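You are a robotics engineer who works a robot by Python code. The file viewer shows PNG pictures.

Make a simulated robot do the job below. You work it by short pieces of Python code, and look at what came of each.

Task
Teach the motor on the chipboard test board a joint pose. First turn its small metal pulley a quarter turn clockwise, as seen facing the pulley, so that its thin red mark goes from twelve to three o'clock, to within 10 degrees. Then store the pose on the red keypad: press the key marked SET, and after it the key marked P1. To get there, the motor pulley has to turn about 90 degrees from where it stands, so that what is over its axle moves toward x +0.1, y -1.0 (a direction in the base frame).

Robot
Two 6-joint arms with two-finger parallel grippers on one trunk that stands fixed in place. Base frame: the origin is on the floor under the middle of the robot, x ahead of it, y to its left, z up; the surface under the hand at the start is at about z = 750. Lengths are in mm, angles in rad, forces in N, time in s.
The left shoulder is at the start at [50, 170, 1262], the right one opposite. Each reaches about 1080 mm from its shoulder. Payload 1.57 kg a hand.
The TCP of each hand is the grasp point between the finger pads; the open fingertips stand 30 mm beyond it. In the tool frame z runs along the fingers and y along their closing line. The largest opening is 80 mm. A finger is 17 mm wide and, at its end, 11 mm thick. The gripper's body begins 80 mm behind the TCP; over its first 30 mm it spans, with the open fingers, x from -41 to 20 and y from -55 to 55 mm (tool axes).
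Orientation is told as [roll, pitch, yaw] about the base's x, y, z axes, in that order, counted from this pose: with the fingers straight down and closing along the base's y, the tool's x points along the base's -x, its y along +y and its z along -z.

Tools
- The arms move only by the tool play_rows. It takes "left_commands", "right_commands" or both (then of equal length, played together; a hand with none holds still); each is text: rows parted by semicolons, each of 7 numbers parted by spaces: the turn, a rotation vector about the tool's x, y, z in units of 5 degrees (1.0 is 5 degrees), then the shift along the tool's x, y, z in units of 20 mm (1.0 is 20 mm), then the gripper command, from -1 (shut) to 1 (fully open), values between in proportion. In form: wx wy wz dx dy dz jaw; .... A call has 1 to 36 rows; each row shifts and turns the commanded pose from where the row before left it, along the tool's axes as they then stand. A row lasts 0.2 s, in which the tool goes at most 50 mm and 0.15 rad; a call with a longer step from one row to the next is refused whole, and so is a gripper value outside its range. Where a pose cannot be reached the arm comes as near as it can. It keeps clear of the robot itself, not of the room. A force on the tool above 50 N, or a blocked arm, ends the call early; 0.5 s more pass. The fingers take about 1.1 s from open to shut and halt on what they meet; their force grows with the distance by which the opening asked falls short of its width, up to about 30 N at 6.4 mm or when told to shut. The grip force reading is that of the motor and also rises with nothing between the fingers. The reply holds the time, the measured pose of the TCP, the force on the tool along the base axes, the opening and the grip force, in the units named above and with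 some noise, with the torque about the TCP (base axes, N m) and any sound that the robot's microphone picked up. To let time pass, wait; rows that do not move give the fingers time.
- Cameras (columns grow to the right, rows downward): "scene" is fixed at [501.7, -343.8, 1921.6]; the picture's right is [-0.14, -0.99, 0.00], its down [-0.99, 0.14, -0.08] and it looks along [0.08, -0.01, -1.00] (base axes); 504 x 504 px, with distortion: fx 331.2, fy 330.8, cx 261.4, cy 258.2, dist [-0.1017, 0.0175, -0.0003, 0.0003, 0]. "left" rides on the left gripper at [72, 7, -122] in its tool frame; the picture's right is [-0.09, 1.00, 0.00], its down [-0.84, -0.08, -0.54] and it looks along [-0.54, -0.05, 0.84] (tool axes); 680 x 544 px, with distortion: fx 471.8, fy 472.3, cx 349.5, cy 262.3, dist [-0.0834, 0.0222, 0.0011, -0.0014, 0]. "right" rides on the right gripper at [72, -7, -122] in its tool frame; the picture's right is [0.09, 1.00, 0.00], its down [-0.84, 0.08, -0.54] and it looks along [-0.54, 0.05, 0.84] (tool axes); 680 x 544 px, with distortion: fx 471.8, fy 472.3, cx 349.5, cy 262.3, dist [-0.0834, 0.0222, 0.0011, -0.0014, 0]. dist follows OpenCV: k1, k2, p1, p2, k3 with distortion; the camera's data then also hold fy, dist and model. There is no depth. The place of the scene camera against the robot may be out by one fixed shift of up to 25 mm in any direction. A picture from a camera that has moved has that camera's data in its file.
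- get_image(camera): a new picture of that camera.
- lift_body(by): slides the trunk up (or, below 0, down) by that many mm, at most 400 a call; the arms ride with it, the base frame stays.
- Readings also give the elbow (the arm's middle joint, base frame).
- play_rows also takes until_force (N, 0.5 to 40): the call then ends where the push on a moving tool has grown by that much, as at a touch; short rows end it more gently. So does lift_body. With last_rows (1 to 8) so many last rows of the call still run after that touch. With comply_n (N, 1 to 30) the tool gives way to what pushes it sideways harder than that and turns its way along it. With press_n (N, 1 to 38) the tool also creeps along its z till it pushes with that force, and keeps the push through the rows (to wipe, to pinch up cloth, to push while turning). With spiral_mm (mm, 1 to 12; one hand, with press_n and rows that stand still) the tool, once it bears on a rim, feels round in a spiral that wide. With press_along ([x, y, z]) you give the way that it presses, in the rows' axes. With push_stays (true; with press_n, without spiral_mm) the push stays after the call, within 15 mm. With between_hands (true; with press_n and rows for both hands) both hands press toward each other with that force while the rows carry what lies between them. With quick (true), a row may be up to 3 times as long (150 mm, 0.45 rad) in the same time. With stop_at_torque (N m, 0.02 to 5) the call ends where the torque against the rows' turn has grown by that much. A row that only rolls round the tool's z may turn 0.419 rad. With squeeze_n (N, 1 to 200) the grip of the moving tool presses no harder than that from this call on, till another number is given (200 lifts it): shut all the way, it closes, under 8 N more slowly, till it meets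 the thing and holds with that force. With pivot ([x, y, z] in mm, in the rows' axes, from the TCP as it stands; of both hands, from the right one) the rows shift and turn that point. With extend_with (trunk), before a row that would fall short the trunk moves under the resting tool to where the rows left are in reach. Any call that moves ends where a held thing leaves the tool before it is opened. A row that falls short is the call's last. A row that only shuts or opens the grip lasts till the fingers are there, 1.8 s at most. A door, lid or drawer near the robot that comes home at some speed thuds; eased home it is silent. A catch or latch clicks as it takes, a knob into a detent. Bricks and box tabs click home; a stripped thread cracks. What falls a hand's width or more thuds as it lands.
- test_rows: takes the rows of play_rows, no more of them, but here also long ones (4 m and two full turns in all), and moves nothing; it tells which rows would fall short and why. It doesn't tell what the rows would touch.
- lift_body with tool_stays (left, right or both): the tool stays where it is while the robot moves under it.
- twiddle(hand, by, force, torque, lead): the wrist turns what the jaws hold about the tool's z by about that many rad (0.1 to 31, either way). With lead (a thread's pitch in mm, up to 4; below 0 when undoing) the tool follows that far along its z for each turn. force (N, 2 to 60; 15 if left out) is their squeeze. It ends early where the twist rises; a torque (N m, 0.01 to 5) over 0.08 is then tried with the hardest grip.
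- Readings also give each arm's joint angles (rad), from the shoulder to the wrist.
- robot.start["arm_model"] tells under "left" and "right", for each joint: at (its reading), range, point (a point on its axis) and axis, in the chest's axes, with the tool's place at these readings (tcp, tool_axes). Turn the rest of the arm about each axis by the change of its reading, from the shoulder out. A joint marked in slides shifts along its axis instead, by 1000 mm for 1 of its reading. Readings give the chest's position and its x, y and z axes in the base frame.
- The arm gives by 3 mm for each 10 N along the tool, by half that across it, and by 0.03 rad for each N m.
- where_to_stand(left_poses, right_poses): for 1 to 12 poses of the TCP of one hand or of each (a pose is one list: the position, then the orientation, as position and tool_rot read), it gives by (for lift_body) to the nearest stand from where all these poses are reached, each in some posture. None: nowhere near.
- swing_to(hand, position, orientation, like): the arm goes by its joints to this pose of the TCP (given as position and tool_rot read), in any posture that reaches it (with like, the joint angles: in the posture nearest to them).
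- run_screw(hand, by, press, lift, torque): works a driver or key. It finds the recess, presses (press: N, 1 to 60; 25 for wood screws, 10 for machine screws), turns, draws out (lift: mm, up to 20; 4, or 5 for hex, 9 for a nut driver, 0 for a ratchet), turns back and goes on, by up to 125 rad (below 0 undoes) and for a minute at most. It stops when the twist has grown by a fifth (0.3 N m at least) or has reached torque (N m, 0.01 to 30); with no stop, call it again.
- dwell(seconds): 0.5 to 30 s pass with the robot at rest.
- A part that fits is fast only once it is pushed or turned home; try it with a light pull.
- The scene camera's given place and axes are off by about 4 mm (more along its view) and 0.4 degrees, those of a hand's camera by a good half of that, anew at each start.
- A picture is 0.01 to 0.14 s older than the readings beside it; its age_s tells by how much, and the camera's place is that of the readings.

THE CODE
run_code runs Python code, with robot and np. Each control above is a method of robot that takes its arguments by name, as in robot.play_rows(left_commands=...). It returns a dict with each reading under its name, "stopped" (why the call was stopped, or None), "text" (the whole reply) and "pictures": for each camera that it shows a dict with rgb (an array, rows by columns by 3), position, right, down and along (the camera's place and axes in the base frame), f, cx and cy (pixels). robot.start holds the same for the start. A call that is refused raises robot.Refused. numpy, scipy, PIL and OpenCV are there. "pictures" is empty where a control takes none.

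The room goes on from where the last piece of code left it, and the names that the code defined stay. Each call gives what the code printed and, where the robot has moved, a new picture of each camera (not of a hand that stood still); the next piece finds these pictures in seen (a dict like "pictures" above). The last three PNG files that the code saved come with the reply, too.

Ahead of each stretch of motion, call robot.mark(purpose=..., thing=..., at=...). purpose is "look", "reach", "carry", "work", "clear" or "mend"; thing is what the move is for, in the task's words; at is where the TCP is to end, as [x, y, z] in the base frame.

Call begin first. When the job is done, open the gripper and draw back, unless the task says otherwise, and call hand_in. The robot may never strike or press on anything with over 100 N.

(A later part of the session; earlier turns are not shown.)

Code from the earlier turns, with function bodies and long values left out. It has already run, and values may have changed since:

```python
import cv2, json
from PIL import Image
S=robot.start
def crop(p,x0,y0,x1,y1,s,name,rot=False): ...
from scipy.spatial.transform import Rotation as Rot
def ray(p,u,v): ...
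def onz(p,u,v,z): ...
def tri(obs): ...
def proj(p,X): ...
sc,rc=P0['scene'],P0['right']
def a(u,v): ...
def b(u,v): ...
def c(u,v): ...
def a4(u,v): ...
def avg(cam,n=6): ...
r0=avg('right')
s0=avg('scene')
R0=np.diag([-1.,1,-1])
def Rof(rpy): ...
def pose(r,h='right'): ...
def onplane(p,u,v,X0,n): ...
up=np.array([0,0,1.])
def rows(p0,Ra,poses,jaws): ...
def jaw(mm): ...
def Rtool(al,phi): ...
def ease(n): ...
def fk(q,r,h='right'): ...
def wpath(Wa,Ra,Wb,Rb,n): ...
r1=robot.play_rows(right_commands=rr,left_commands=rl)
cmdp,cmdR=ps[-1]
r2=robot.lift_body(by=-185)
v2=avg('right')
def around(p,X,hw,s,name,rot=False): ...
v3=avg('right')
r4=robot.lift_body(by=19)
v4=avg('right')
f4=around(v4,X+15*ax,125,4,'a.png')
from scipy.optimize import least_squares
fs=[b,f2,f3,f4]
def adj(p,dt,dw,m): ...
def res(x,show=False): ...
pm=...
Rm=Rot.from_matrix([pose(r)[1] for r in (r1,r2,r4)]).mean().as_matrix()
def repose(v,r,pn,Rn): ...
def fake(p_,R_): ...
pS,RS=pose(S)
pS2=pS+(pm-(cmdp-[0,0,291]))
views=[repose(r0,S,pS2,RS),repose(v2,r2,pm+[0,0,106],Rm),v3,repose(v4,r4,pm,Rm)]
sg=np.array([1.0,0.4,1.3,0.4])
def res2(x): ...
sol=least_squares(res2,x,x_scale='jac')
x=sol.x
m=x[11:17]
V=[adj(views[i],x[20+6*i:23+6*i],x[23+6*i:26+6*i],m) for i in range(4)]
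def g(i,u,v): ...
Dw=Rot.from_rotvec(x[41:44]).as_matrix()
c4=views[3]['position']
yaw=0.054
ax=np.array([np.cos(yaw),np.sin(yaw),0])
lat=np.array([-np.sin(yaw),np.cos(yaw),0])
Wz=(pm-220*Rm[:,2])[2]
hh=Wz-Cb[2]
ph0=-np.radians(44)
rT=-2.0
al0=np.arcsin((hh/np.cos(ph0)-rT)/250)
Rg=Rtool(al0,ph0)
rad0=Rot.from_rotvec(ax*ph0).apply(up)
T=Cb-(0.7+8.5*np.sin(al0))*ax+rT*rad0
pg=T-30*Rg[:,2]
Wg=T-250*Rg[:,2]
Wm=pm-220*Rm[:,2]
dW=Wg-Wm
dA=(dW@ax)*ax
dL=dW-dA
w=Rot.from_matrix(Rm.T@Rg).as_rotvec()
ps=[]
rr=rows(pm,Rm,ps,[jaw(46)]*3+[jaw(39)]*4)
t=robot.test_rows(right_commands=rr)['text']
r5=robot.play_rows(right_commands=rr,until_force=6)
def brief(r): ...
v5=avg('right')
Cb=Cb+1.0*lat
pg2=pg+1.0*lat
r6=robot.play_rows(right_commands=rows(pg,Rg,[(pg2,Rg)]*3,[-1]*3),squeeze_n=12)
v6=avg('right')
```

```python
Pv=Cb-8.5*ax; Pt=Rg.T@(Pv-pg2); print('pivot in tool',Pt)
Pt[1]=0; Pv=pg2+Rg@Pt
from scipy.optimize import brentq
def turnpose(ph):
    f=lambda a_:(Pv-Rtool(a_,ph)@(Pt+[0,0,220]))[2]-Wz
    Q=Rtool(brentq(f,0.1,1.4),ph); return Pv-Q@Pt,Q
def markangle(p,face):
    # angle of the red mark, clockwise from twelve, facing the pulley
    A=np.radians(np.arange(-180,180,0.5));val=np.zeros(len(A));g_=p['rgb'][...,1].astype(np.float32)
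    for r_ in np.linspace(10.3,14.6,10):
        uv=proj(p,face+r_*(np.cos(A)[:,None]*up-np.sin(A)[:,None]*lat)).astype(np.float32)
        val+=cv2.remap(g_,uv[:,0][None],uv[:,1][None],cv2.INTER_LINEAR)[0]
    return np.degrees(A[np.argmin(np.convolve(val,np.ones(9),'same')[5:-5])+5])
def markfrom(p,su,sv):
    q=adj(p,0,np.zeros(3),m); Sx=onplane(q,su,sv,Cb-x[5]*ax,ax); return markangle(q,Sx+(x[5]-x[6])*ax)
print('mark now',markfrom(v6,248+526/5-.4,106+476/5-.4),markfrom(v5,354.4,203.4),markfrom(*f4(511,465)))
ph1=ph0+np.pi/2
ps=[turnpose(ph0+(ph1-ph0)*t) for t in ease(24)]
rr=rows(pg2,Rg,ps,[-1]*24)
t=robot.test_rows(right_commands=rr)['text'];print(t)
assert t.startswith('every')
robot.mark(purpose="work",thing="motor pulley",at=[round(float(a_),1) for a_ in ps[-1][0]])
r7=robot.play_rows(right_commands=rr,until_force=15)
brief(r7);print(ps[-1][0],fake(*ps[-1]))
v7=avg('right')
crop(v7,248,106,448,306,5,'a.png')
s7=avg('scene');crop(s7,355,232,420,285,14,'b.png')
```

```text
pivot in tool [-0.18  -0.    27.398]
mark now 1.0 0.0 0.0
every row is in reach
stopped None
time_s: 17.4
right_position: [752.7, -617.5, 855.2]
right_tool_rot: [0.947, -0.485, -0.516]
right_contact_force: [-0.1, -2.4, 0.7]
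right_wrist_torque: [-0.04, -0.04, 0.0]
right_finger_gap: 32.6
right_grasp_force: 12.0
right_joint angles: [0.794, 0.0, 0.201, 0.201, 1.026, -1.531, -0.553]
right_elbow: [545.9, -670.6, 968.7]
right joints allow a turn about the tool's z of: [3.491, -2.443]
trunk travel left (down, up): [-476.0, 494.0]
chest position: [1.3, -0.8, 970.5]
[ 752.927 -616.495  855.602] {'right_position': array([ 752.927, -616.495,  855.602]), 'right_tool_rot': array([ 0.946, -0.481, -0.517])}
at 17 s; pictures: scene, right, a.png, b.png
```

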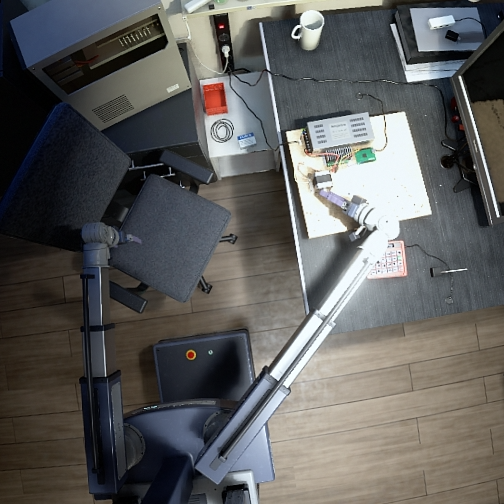

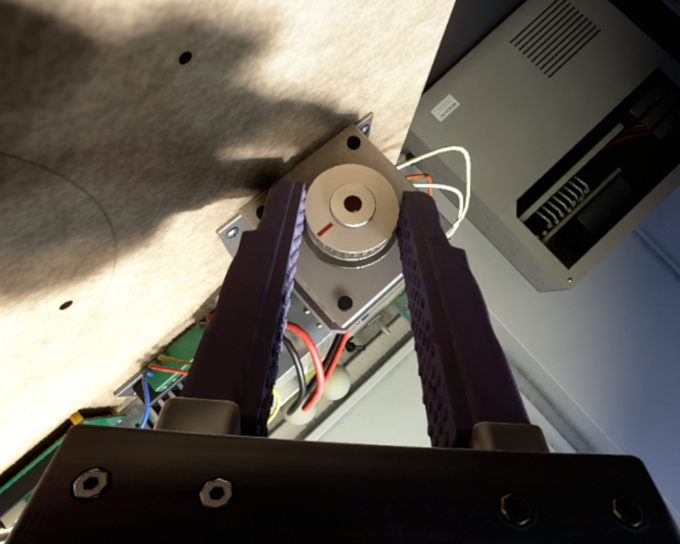

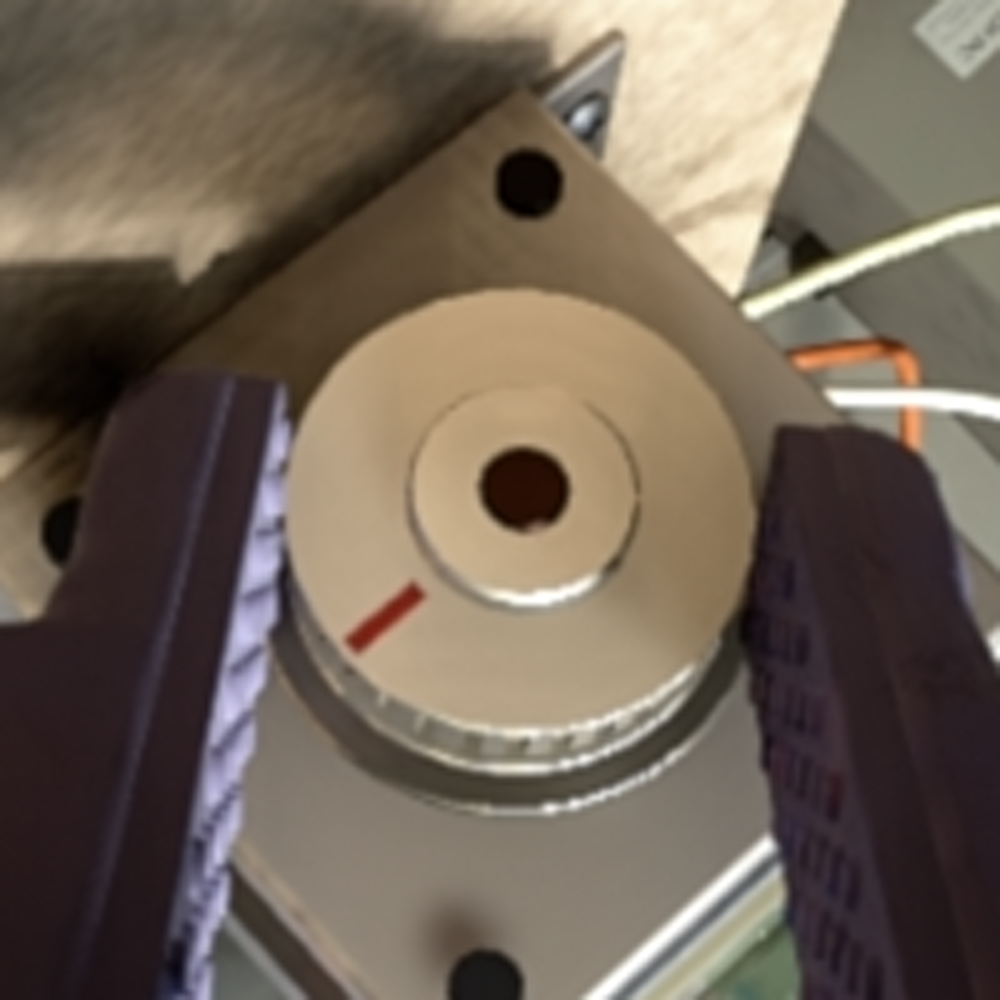

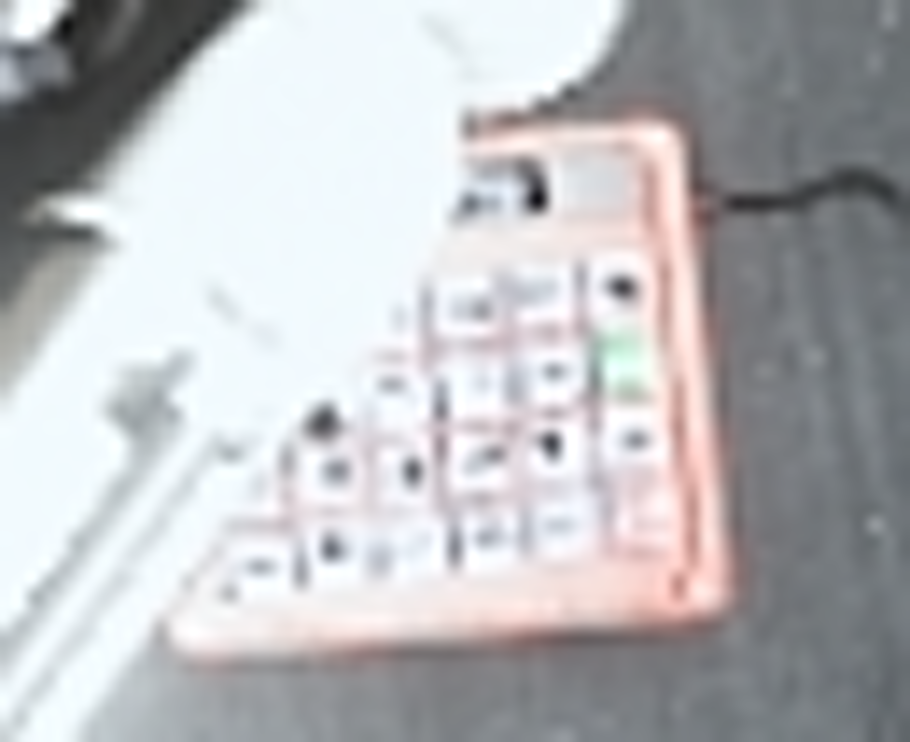

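```python
print('mark',markfrom(v7,248+524/5-.4,106+489/5-.4))
cp,cR=ps[-1]
def h6(u,v): return (V[0],200+(u+.5)/6-.5,280+(v+.5)/6-.5)
pairs=[(h6(756,264),a(205,785)),(h6(624,410),a(233,722)),(h6(749,532),a(185,680)),(h6(817,552),a(161,678)),(h6(276,444),a(327,722)),(h6(902,168),a(176,830))]
Xs=[onz(*p_,810) for p_,_ in pairs]; Us=[q_[1:] for _,q_ in pairs]
Xs+=[np.array([780.7,-572.8,868.3]),np.array([783.6,-628.3,868.3])]; Us+=[(300+325/18-.47,160+515/18-.47),(300+590/18-.47,160+468/18-.47)]
print([onz(sc,*u,X_[2])-X_ for u,X_ in zip(Us,Xs)])
so=least_squares(lambda y:np.r_[((proj(adj(sc,y[:3],y[3:],np.zeros(6)),np.array(Xs))-Us)/0.5).ravel(),y[:3]/12,y[3:]/0.005],np.zeros(6))
print(so.x,so.cost); sc2=adj(sc,so.x[:3],so.x[3:],np.zeros(6))
def A2(u,v): return (sc2,)+a(u,v)[1:]
def C2(u,v): return (V[0],)+c(u,v)[1:]
for n_,u1,u2 in (('P1',(553,932),(336,312)),('SET',(687,985),(912,577)),('RUN',(719,947),(1030,455)),('P6',(717,915),(997,342)),('disp',(625,876),(620,175)),('HOLD',(561,1034),(368,683)),('knob',(498,913),(128,240)),('BL',(533,1062),(246,788))):
    print(n_,tri([A2(*u1),C2(*u2)]))
```

```text
mark 90.0
[array([5.689, 6.519, 0.   ]), array([5.179, 5.108, 0.   ]), array([6.293, 5.644, 0.   ]), array([5.575, 6.869, 0.   ]), array([-16.073,  10.738,   0.   ]), array([4.471, 5.078, 0.   ]), array([6.212, 3.208, 0.   ]), array([5.619, 9.129, 0.   ])]
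[-6.318 -4.503 -0.294 -0.003 -0.002  0.007] 73.59881476077044
P1 (array([ 548.763, -754.114,  759.684]), [1.4310864664741723, 1.431086466473886])
SET (array([ 506.038, -825.495,  774.644]), [0.019206722528665787, 0.01920672252856318])
RUN (array([ 525.603, -847.488,  776.92 ]), [0.07488959880380623, 0.0748895988037791])
P6 (array([ 544.891, -850.052,  774.319]), [0.6680973454009018, 0.6680973454010727])
disp (array([ 575.779, -803.073,  762.342]), [0.569535342645806, 0.5695353426456576])
HOLD (array([ 488.255, -748.539,  762.191]), [1.3265220731753347, 1.3265220731751308])
knob (array([ 564.903, -726.988,  747.478]), [1.2280408819601607, 1.2280408819600719])
BL (array([ 473.994, -731.903,  753.944]), [1.3324960654216949, 1.3324960654215885])
at 17 s; pictures: none, as the robot has not moved
```

```python
del Xs[4],Us[4]
so=least_squares(lambda y:np.r_[((proj(adj(sc,y[:3],y[3:],np.zeros(6)),np.array(Xs))-Us)/0.5).ravel(),y[:3]/12,y[3:]/0.005],np.zeros(6))
print(so.x,so.cost); sc2=adj(sc,so.x[:3],so.x[3:],np.zeros(6))
for n_,u1,u2 in (('P1',(553,932),(336,312)),('SET',(687,985),(912,577)),('RUN',(719,947),(1030,455)),('P6',(717,915),(997,342)),('disp',(625,876),(620,175)),('HOLD',(561,1034),(368,683))):
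    print(n_,tri([A2(*u1),C2(*u2)]))
def ortho(p,z,x0,x1,y0,y1,s):
    xs=np.arange(x1,x0,-1/s);ys=np.arange(y1,y0,-1/s);Y,X_=np.meshgrid(ys,xs)
    uv=proj(p,np.stack([X_.ravel(),Y.ravel(),np.full(X_.size,z)],1)).astype(np.float32).reshape(*X_.shape,2)
    return cv2.remap(p['rgb'],uv[...,0],uv[...,1],cv2.INTER_CUBIC)
sc2['rgb']=s0['rgb']
cols=[]
for z in (762,772,782):
    ims=[ortho(p_,z,450,610,-890,-700,2.2) for p_ in (sc2,V[0])]
    for im in ims: im[::44]=(0,255,255); im[:,::44]=(0,255,255)
    cols.append(np.vstack(ims))
Image.fromarray(np.hstack(cols)).save('a.png')
```

```text
[-4.887 -4.31   0.706 -0.001  0.001 -0.001] 4.201375975477002
P1 (array([ 543.932, -748.878,  769.743]), [1.1102196521611, 1.1102196521608767])
SET (array([ 501.331, -817.94 ,  786.163]), [0.40964516959294817, 0.40964516959308817])
RUN (array([ 520.631, -840.096,  787.51 ]), [0.6630990743650778, 0.6630990743649902])
P6 (array([ 539.691, -842.996,  784.439]), [1.2253087971235985, 1.2253087971235301])
disp (array([ 570.469, -797.351,  771.868]), [0.6904049641118296, 0.6904049641119827])
HOLD (array([ 483.982, -741.965,  775.134]), [0.9309834000289996, 0.9309834000288854])
at 17 s; pictures: a.png
```

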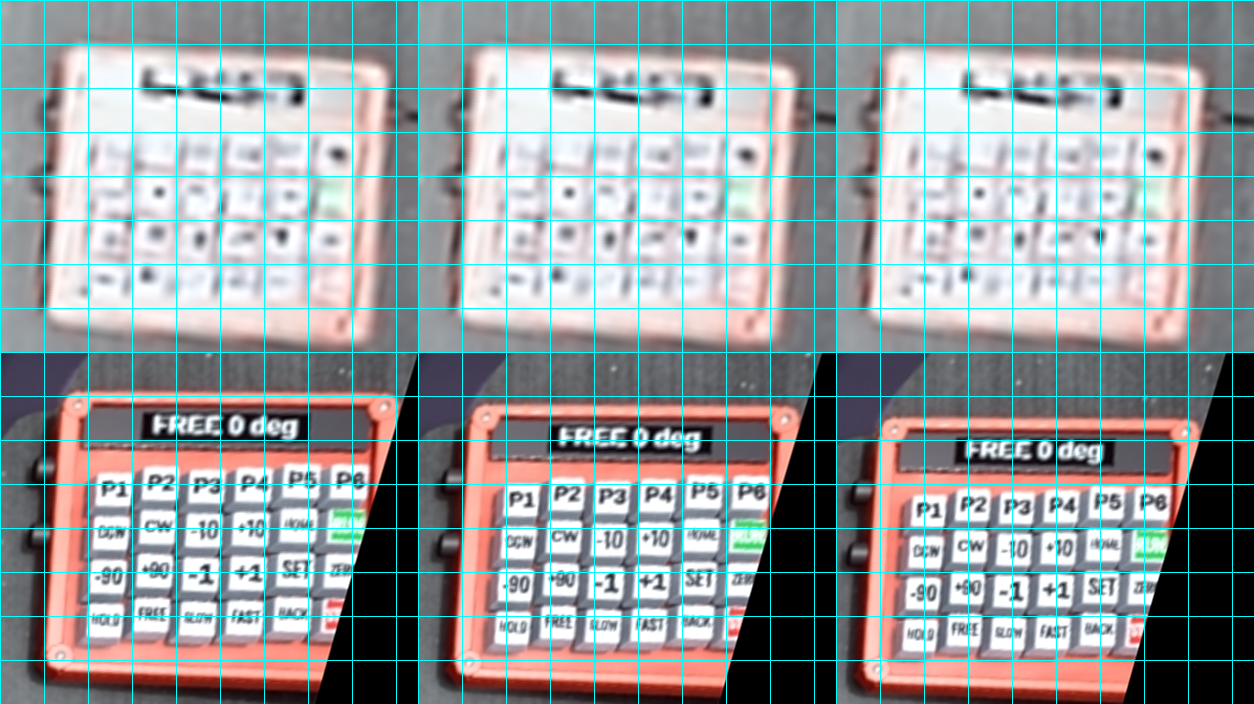

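```python
Wc=cp-220*cR[:,2]; alc=np.arccos(cR[:,2]@ax)
ps=[(cp,cR)]*3
for d_,da in ((3,0),(9,.004),(17,.015),(27,.04)):
    Q=Rtool(alc-da,ph1); T0=cp+30*cR[:,2]
    W_=Wc-(d_+250*((Q[:,2]-cR[:,2])@ax))*ax; ps.append((W_+220*Q[:,2],Q))
rr=rows(cp,cR,ps,[jaw(38)]*7)
t=robot.test_rows(right_commands=rr)['text'];print(t);assert t.startswith('every')
robot.mark(purpose="clear",thing="motor pulley",at=[round(float(a_),1) for a_ in ps[-1][0]])
r8=robot.play_rows(right_commands=rr);brief(r8);cp,cR=ps[-1]
v8=avg('right');f8=around(v8,Cb-5*ax,100,5,'a.png')
print(markangle(adj(repose(v8,r8,cp,cR),0,np.zeros(3),m),Cb-x[6]*ax))
```

```text
every row is in reach
stopped None
time_s: 19.7
right_position: [725.8, -623.0, 859.0]
right_tool_rot: [0.966, -0.503, -0.553]
right_contact_force: [-0.1, 0.6, 0.9]
right_wrist_torque: [-0.01, 0.0, -0.04]
right_finger_gap: 37.7
right_grasp_force: 0.1
right_joint angles: [0.827, 0.0, 0.19, 0.19, 1.047, -1.527, -0.565]
right_elbow: [510.6, -672.7, 969.7]
right joints allow a turn about the tool's z of: [3.491, -2.443]
trunk travel left (down, up): [-476.0, 494.0]
chest position: [1.3, -0.6, 970.5]
a.png 246 117 5
86.5
at 20 s; pictures: scene, right, a.png
```

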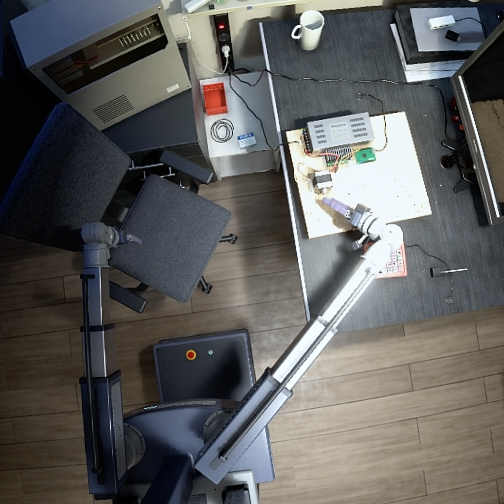

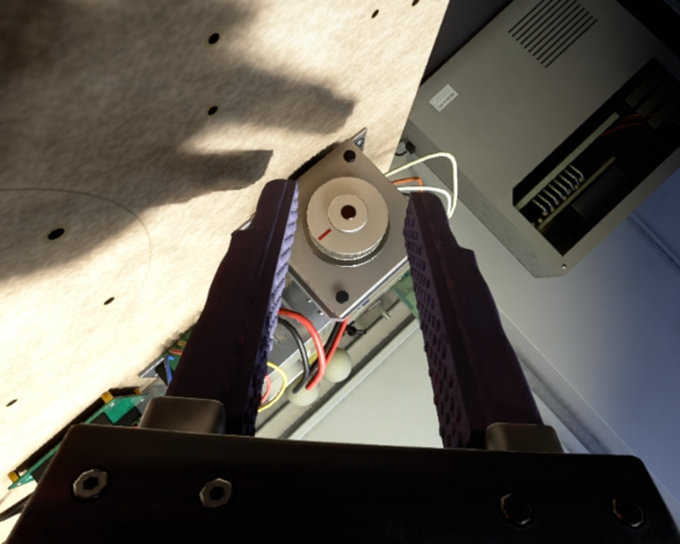

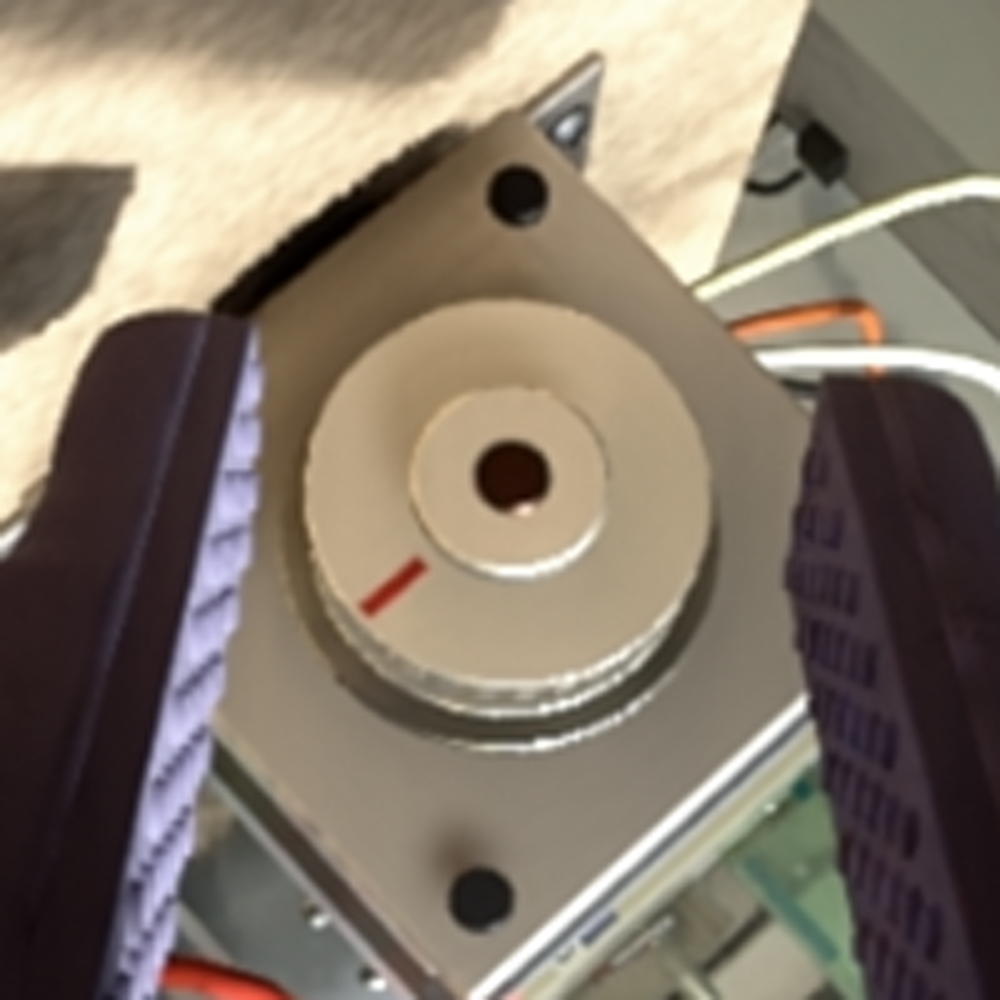

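```python
print('mark',markfrom(*f8(512,476)))
Kt=np.array([8.3,-27.5,29.0])
def keypose(K,ph,yw):
    Z=Rot.from_rotvec([0,0,yw-yaw]).as_matrix()
    f=lambda a_:(K-Z@Rtool(a_,ph)@(Kt+[0,0,220]))[2]-Wz
    Q=Z@Rtool(brentq(f,0.05,1.45),ph); return K-Q@Kt,Q
K0=cp+cR@Kt; K1=np.array([497,-819,822.]); phk=np.radians(17); ywk=-0.08
ps=[]
for t in ease(16):
    K=K0+(K1-K0)*t+up*20*np.sin(np.pi*t)**.7 if t<1 else K1
    ps.append(keypose(K,ph1+(phk-ph1)*t,yaw+(ywk-yaw)*t))
    print(K.round(),(ps[-1][0]+ps[-1][1]@[72,-7,-122]).round())
rr=rows(cp,cR,ps,[jaw(38)]*16)
t=robot.test_rows(right_commands=rr)['text'];print(t);assert t.startswith('every')
assert min((p_+Q@[72,-7,-122])[2] for p_,Q in ps)>850
robot.mark(purpose="reach",thing="key marked SET",at=[round(float(a_),1) for a_ in ps[-1][0]])
r9=robot.play_rows(right_commands=rr);brief(r9);cp,cR=ps[-1];print(cp,fake(cp,cR))
v9=avg('right');crop(v9,130,0,610,240,2.5,'a.png',True)
```

```text
mark 90.0
[ 731. -629.  826.] [ 578. -661.  880.]
[ 719. -638.  829.] [ 564. -664.  879.]
[ 706. -649.  833.] [ 548. -668.  878.]
[ 690. -662.  836.] [ 531. -674.  877.]
[ 673. -675.  838.] [ 513. -681.  875.]
[ 656. -690.  840.] [ 494. -690.  874.]
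[ 637. -705.  841.] [ 475. -701.  872.]
[ 618. -720.  842.] [ 456. -712.  871.]
[ 599. -736.  841.] [ 437. -724.  869.]
[ 581. -751.  840.] [ 419. -736.  867.]
[ 563. -765.  838.] [ 401. -748.  866.]
[ 546. -779.  836.] [ 385. -760.  864.]
[ 531. -791.  833.] [ 370. -771.  862.]
[ 517. -802.  830.] [ 357. -781.  861.]
[ 506. -812.  826.] [ 346. -789.  860.]
[ 497. -819.  822.] [ 338. -796.  858.]
every row is in reach
stopped None
time_s: 24.0
right_position: [478.0, -797.1, 851.9]
right_tool_rot: [0.505, -0.917, -0.494]
right_contact_force: [-0.7, 0.2, 1.1]
right_wrist_torque: [-0.01, 0.01, 0.0]
right_finger_gap: 37.7
right_grasp_force: 0.2
right_joint angles: [1.211, 0.0, 0.145, 0.145, 0.995, -1.363, -1.084]
right_elbow: [258.6, -720.4, 969.8]
right joints allow a turn about the tool's z of: [4.014, -1.92]
trunk travel left (down, up): [-476.0, 494.0]
chest position: [0.9, -0.7, 970.5]
[ 479.208 -797.962  852.116] {'right_position': array([ 479.208, -797.962,  852.116]), 'right_tool_rot': array([ 0.501, -0.916, -0.49 ])}
at 24 s; pictures: scene, right, a.png
```

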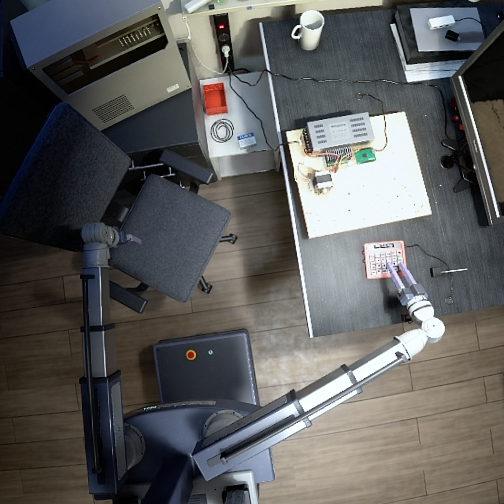

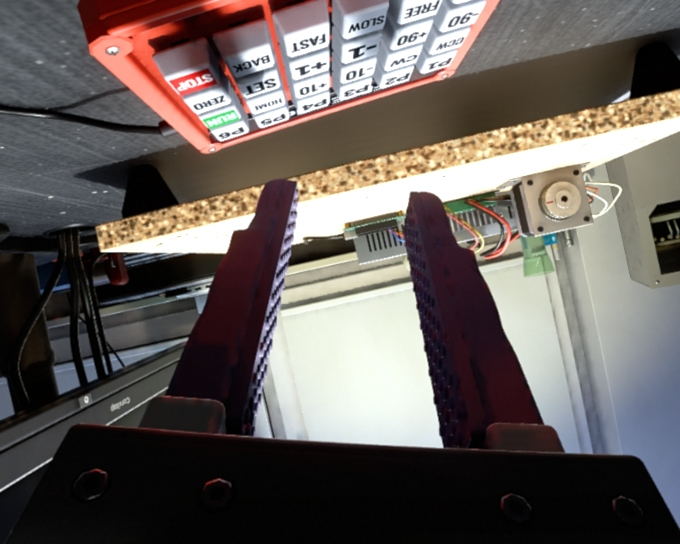

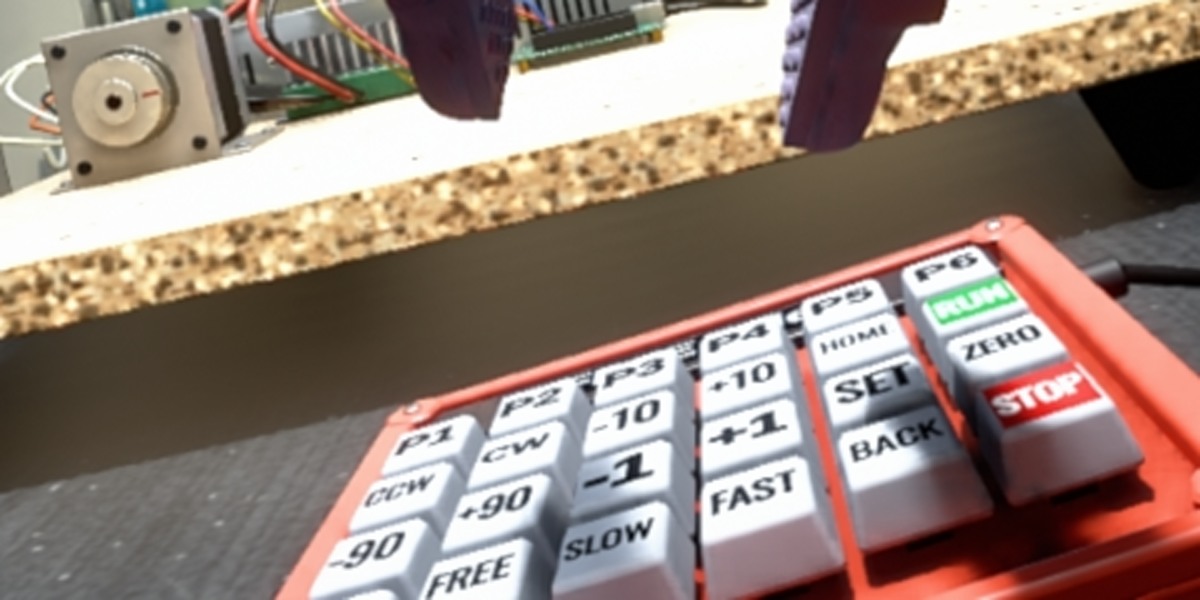

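```python
p9,R9=pose(r9)
V9=adj(repose(v9,r9,(p9+cp)/2,R9),0,np.zeros(3),m)
def f9(u,v): return (V9,130+(1200-u-.5)/2.5-.5,(600-v-.5)/2.5-.5)
keys={'P1':((338,312),(425,442)),'P2':((469,306),(531,402)),'P3':((603,323),(632,371)),'P4':((736,330),(738,338)),'P5':((865,327),(843,299)),'P6':((998,342),(946,267)),
'CCW':((349,430),(399,491)),'CW':((483,423),(514,447)),'-10':((620,444),(626,416)),'+10':((754,451),(741,378)),'HOME':((890,452),(855,338)),
'-90':((361,553),(367,552)),'+90':((498,548),(495,504)),'-1':((638,570),(618,470)),'+1':((777,575),(749,428)),'SET':((913,576),(874,381)),
'SLOW':((654,697),(609,540)),'FAST':((797,707),(752,493)),'BACK':((940,705),(896,438)),'scrTL':((201,89),(412,409)),'scrTR':((1033,158),(993,226))}
KP={}
for k,(u1,u2) in keys.items():
    X,e=tri([C2(*u1),f9(*u2)]);KP[k]=onplane(*f9(*u2),X,ax);print(k,KP[k].round(1),round(e[0],2))
print('pulley check',proj(V9,Cb-x[5]*ax),f9(115,102)[1:])
Q=np.array([v for k,v in KP.items() if not k.startswith('scr')]);co=np.linalg.lstsq(np.c_[Q[:,:2]-Q[:,:2].mean(0),np.ones(len(Q))],Q[:,2],rcond=None)[0];print(co)
```

```text
P1 [ 539.4 -743.5  780. ] 0.19
P2 [ 540.9 -762.8  782.3] 0.29
P3 [ 538.5 -781.3  784.6] 0.19
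P4 [ 538.1 -800.4  786.3] 0.11
P5 [ 539.3 -819.7  788.4] 0.34
P6 [ 537.5 -838.1  790.3] 0.23
CCW [ 520.6 -742.4  780.3] 0.37
CW [ 522.2 -761.5  782.7] 0.36
-10 [ 519.5 -780.2  784.7] 0.29
+10 [ 519.1 -799.   786.7] 0.35
HOME [ 519.4 -817.8  788.6] 0.17
-90 [ 501.8 -741.2  780.4] 0.38
+90 [ 503.2 -760.4  782.8] 0.44
-1 [ 500.4 -778.9  785. ] 0.37
+1 [ 500.5 -798.2  786.6] 0.37
SET [ 500.9 -816.9  788.9] 0.44
SLOW [ 482.3 -777.6  784.4] 0.31
FAST [ 481.4 -796.4  786.7] 0.27
BACK [ 482.3 -815.6  788.8] 0.26
scrTL [ 580.9 -731.8  771.5] 0.4
scrTR [ 572.2 -856.7  784.6] 0.08
pulley check [[565.521 199.274]] (563.3, 198.5)
[ -0.014  -0.108 785.181]
at 24 s; pictures: none, as the robot has not moved
```

```python
Kt=np.array([8.3,-26.0,29.0]); nk=np.array([0.005,0.108,1]);nk/=np.linalg.norm(nk)
K0=cp+cR@Kt; K1=KP['SET']+6*nk
ps=[keypose(K0+(K1-K0)*t,phk,ywk) for t in ease(5)]
rr=rows(cp,cR,ps,[jaw(38)]*5)
t=robot.test_rows(right_commands=rr)['text'];print(t);assert t.startswith('every')
robot.mark(purpose="reach",thing="key marked SET",at=[round(float(a_),1) for a_ in ps[-1][0]])
r10=robot.play_rows(right_commands=rr,until_force=3);brief(r10);cp,cR=ps[-1];print(cp,fake(cp,cR))
v10=avg('right');V10=adj(repose(v10,r10,cp,cR),0,np.zeros(3),m)
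def over(V_,X,name,hw=90,s=6):
    u,v=proj(V_,X)[0]; x0=int(np.clip(u-hw,0,680-2*hw)); y0=int(np.clip(v-hw,0,544-2*hw))
    im=np.ascontiguousarray(cv2.resize(V_['rgb'][y0:y0+2*hw,x0:x0+2*hw],None,fx=s,fy=s,interpolation=cv2.INTER_CUBIC))
    for k in KP:
        u,v=proj(V_,KP[k])[0]; cv2.circle(im,(int((u-x0+.5)*s),int((v-y0+.5)*s)),4,(0,200,255),-1)
    Image.fromarray(np.ascontiguousarray(im[::-1,::-1])).save(name)
over(V10,KP['SET'],'a.png')
```

```text
every row is in reach
stopped None
time_s: 25.6
right_position: [486.4, -796.1, 827.5]
right_tool_rot: [0.426, -0.782, -0.391]
right_contact_force: [0.1, -0.1, -0.1]
right_wrist_torque: [0.0, 0.0, -0.01]
right_finger_gap: 37.7
right_grasp_force: 0.0
right_joint angles: [1.178, 0.0, 0.155, 0.155, 0.857, -1.41, -1.04]
right_elbow: [283.8, -735.0, 970.4]
right joints allow a turn about the tool's z of: [4.014, -1.92]
trunk travel left (down, up): [-476.0, 494.0]
chest position: [1.0, -0.7, 970.5]
[ 486.627 -797.673  827.129] {'right_position': array([ 486.627, -797.673,  827.129]), 'right_tool_rot': array([ 0.424, -0.78 , -0.387])}
at 26 s; pictures: scene, right, a.png
```

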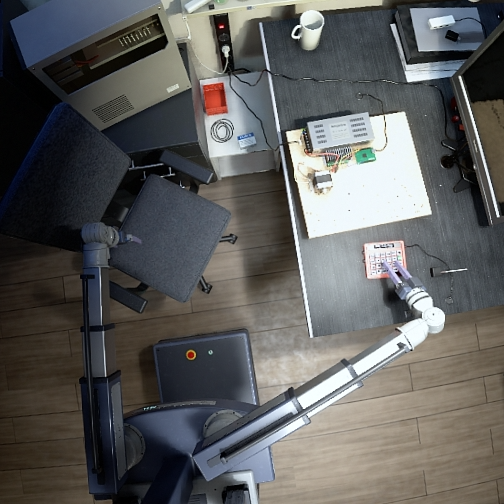

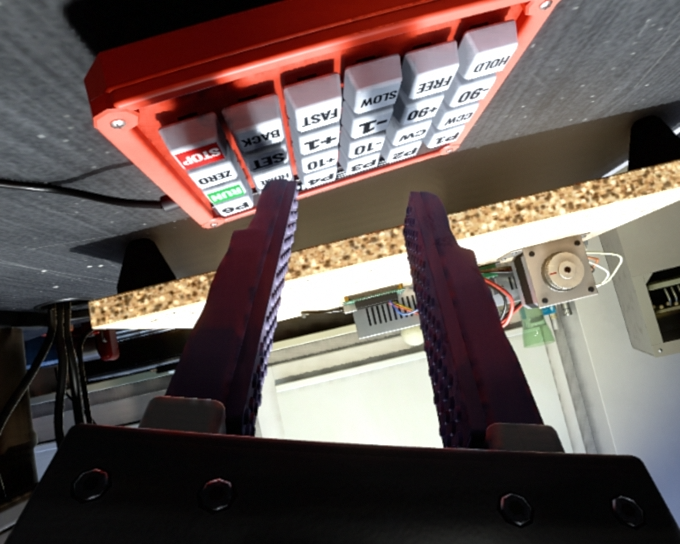

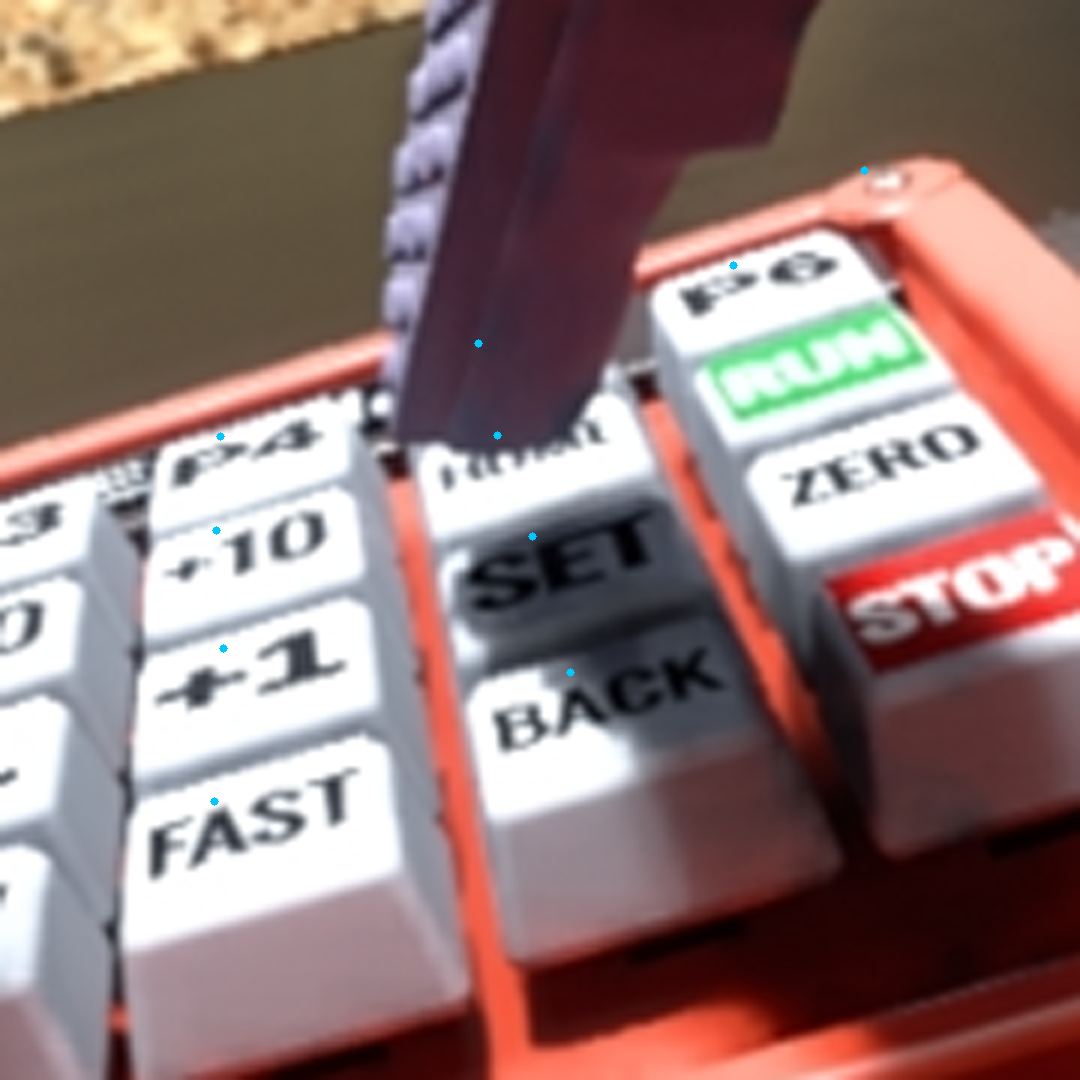

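```python
u,v=proj(V10,KP['SET'])[0]
X,e=tri([C2(*keys['SET'][0]),(V10,u-28/6,v-25/6)]);print(X,e)
Ks=onplane(V10,u-28/6,v-25/6,(X+KP['SET'])/2,ax);print(Ks)
def disp(name):
    s_=avg('scene',10);crop(s_,362,237,408,257,20,name);return s_
sA=disp('a.png')
K0=cp+cR@Kt
hs=[4.5,2.5,1,0,-1,-2,-3,-4,-5,-6,-7,-8]
ps=[keypose(Ks+h_*nk,phk,ywk) for h_ in hs]+[keypose(Ks+h_*nk,phk,ywk) for h_ in (-3,4,11)]
rr=rows(cp,cR,ps,[jaw(38)]*len(ps))
t=robot.test_rows(right_commands=rr)['text'];print(t);assert t.startswith('every') and np.linalg.norm(Ks-KP['SET'])<4
robot.mark(purpose="work",thing="key marked SET",at=[round(float(a_),1) for a_ in ps[7][0]])
r11=robot.play_rows(right_commands=rr,until_force=3.5,last_rows=3);brief(r11);print(ps[-1][0],fake(*ps[-1]))
v11=avg('right');sB=disp('b.png')
over(adj(v11,0,np.zeros(3),m),KP['+10'],'c.png',135,4)
```

```text
[ 501.69  -817.937  786.482] [0.3651784826581983, 0.3651784826582258]
[ 501.323 -818.176  786.883]
every row is in reach
stopped None
time_s: 29.0
right_position: [486.3, -798.0, 832.7]
right_tool_rot: [0.435, -0.817, -0.408]
right_contact_force: [0.5, -0.9, -0.5]
right_wrist_torque: [0.01, -0.01, 0.01]
right_finger_gap: 37.7
right_grasp_force: 0.1
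right_joint angles: [1.185, 0.0, 0.154, 0.154, 0.888, -1.393, -1.051]
right_elbow: [280.9, -730.1, 969.5]
right joints allow a turn about the tool's z of: [4.014, -1.92]
a touch in row 9; it went on from row 13
trunk travel left (down, up): [-476.0, 494.0]
chest position: [1.0, -0.8, 970.5]
heard: click
[ 486.674 -798.346  829.787] {'right_position': array([ 486.674, -798.346,  829.787]), 'right_tool_rot': array([ 0.431, -0.796, -0.397])}
at 29 s; pictures: scene, right, a.png, b.png, c.png
```

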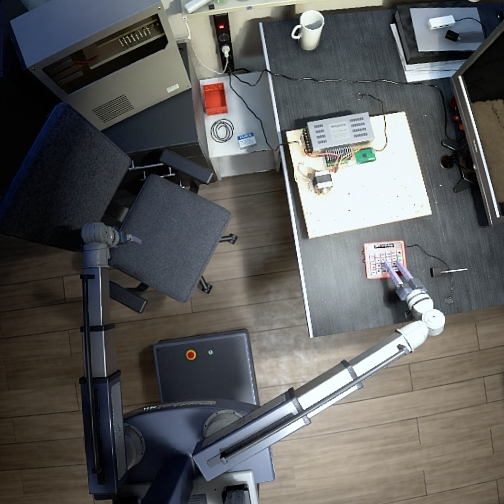

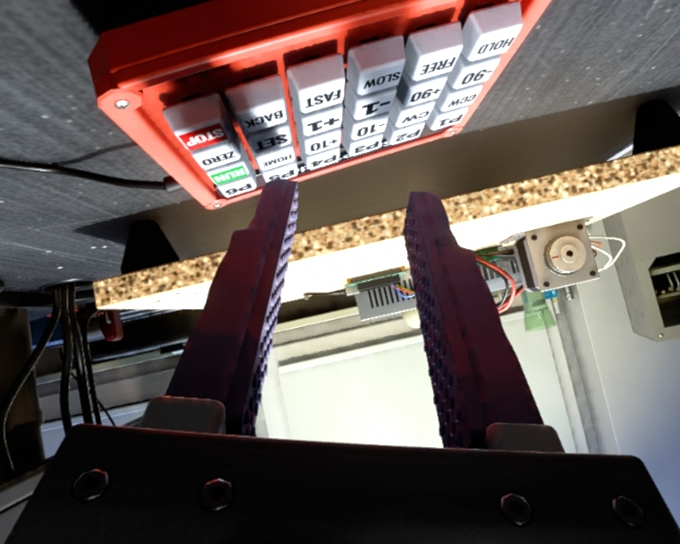

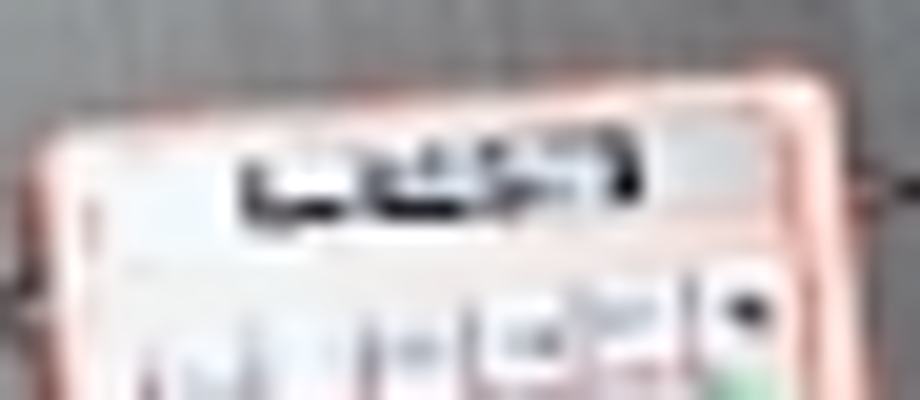

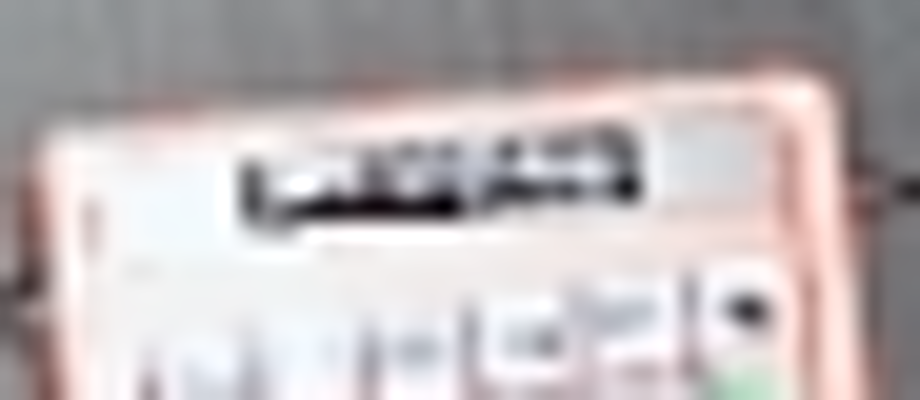

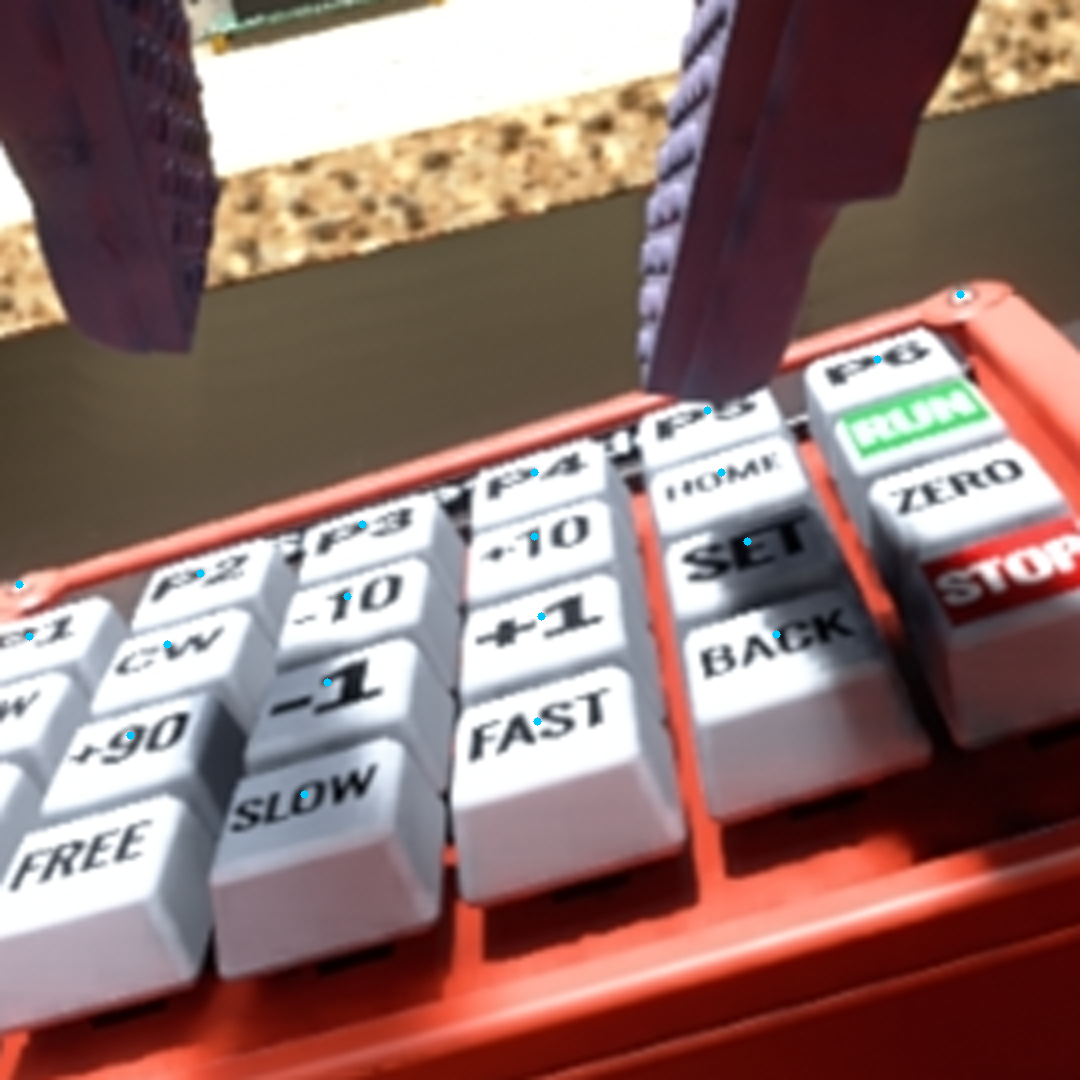

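```python
cp,cR=pose(r11);print((cp-220*cR[:,2])[2],Wz);cp[2]=Wz+220*cR[2,2]
K0=cp+cR@Kt;K1=KP['P1']+7*nk
ps=[keypose(K0+(K1-K0)*t+up*9*4*t*(1-t)*(0.5+t),phk,ywk) for t in ease(7)]
rr=rows(cp,cR,ps,[jaw(38)]*7)
t=robot.test_rows(right_commands=rr)['text'];print(t);assert t.startswith('every')
robot.mark(purpose="reach",thing="key marked P1",at=[round(float(a_),1) for a_ in ps[-1][0]])
r12=robot.play_rows(right_commands=rr);brief(r12);cp,cR=ps[-1];print(cp,fake(cp,cR))
v12=avg('right',3);V12=adj(repose(v12,r12,cp,cR),0,np.zeros(3),m)
over(V12,KP['P1'],'a.png')
```

```text
969.2479171739044 969.6466936497483
every row is in reach
stopped None
time_s: 30.9
right_position: [527.2, -722.8, 820.2]
right_tool_rot: [0.414, -0.733, -0.365]
right_contact_force: [-0.4, -0.8, 0.7]
right_wrist_torque: [0.02, 0.01, -0.02]
right_finger_gap: 37.7
right_grasp_force: 0.0
right_joint angles: [1.073, 0.0, 0.134, 0.134, 0.803, -1.365, -0.958]
right_elbow: [318.3, -668.2, 969.7]
right joints allow a turn about the tool's z of: [3.84, -1.92]
trunk travel left (down, up): [-476.0, 494.0]
chest position: [1.0, -0.7, 970.5]
[ 526.358 -724.482  819.838] {'right_position': array([ 526.358, -724.482,  819.838]), 'right_tool_rot': array([ 0.406, -0.736, -0.361])}
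at 31 s; pictures: scene, right, a.png
```

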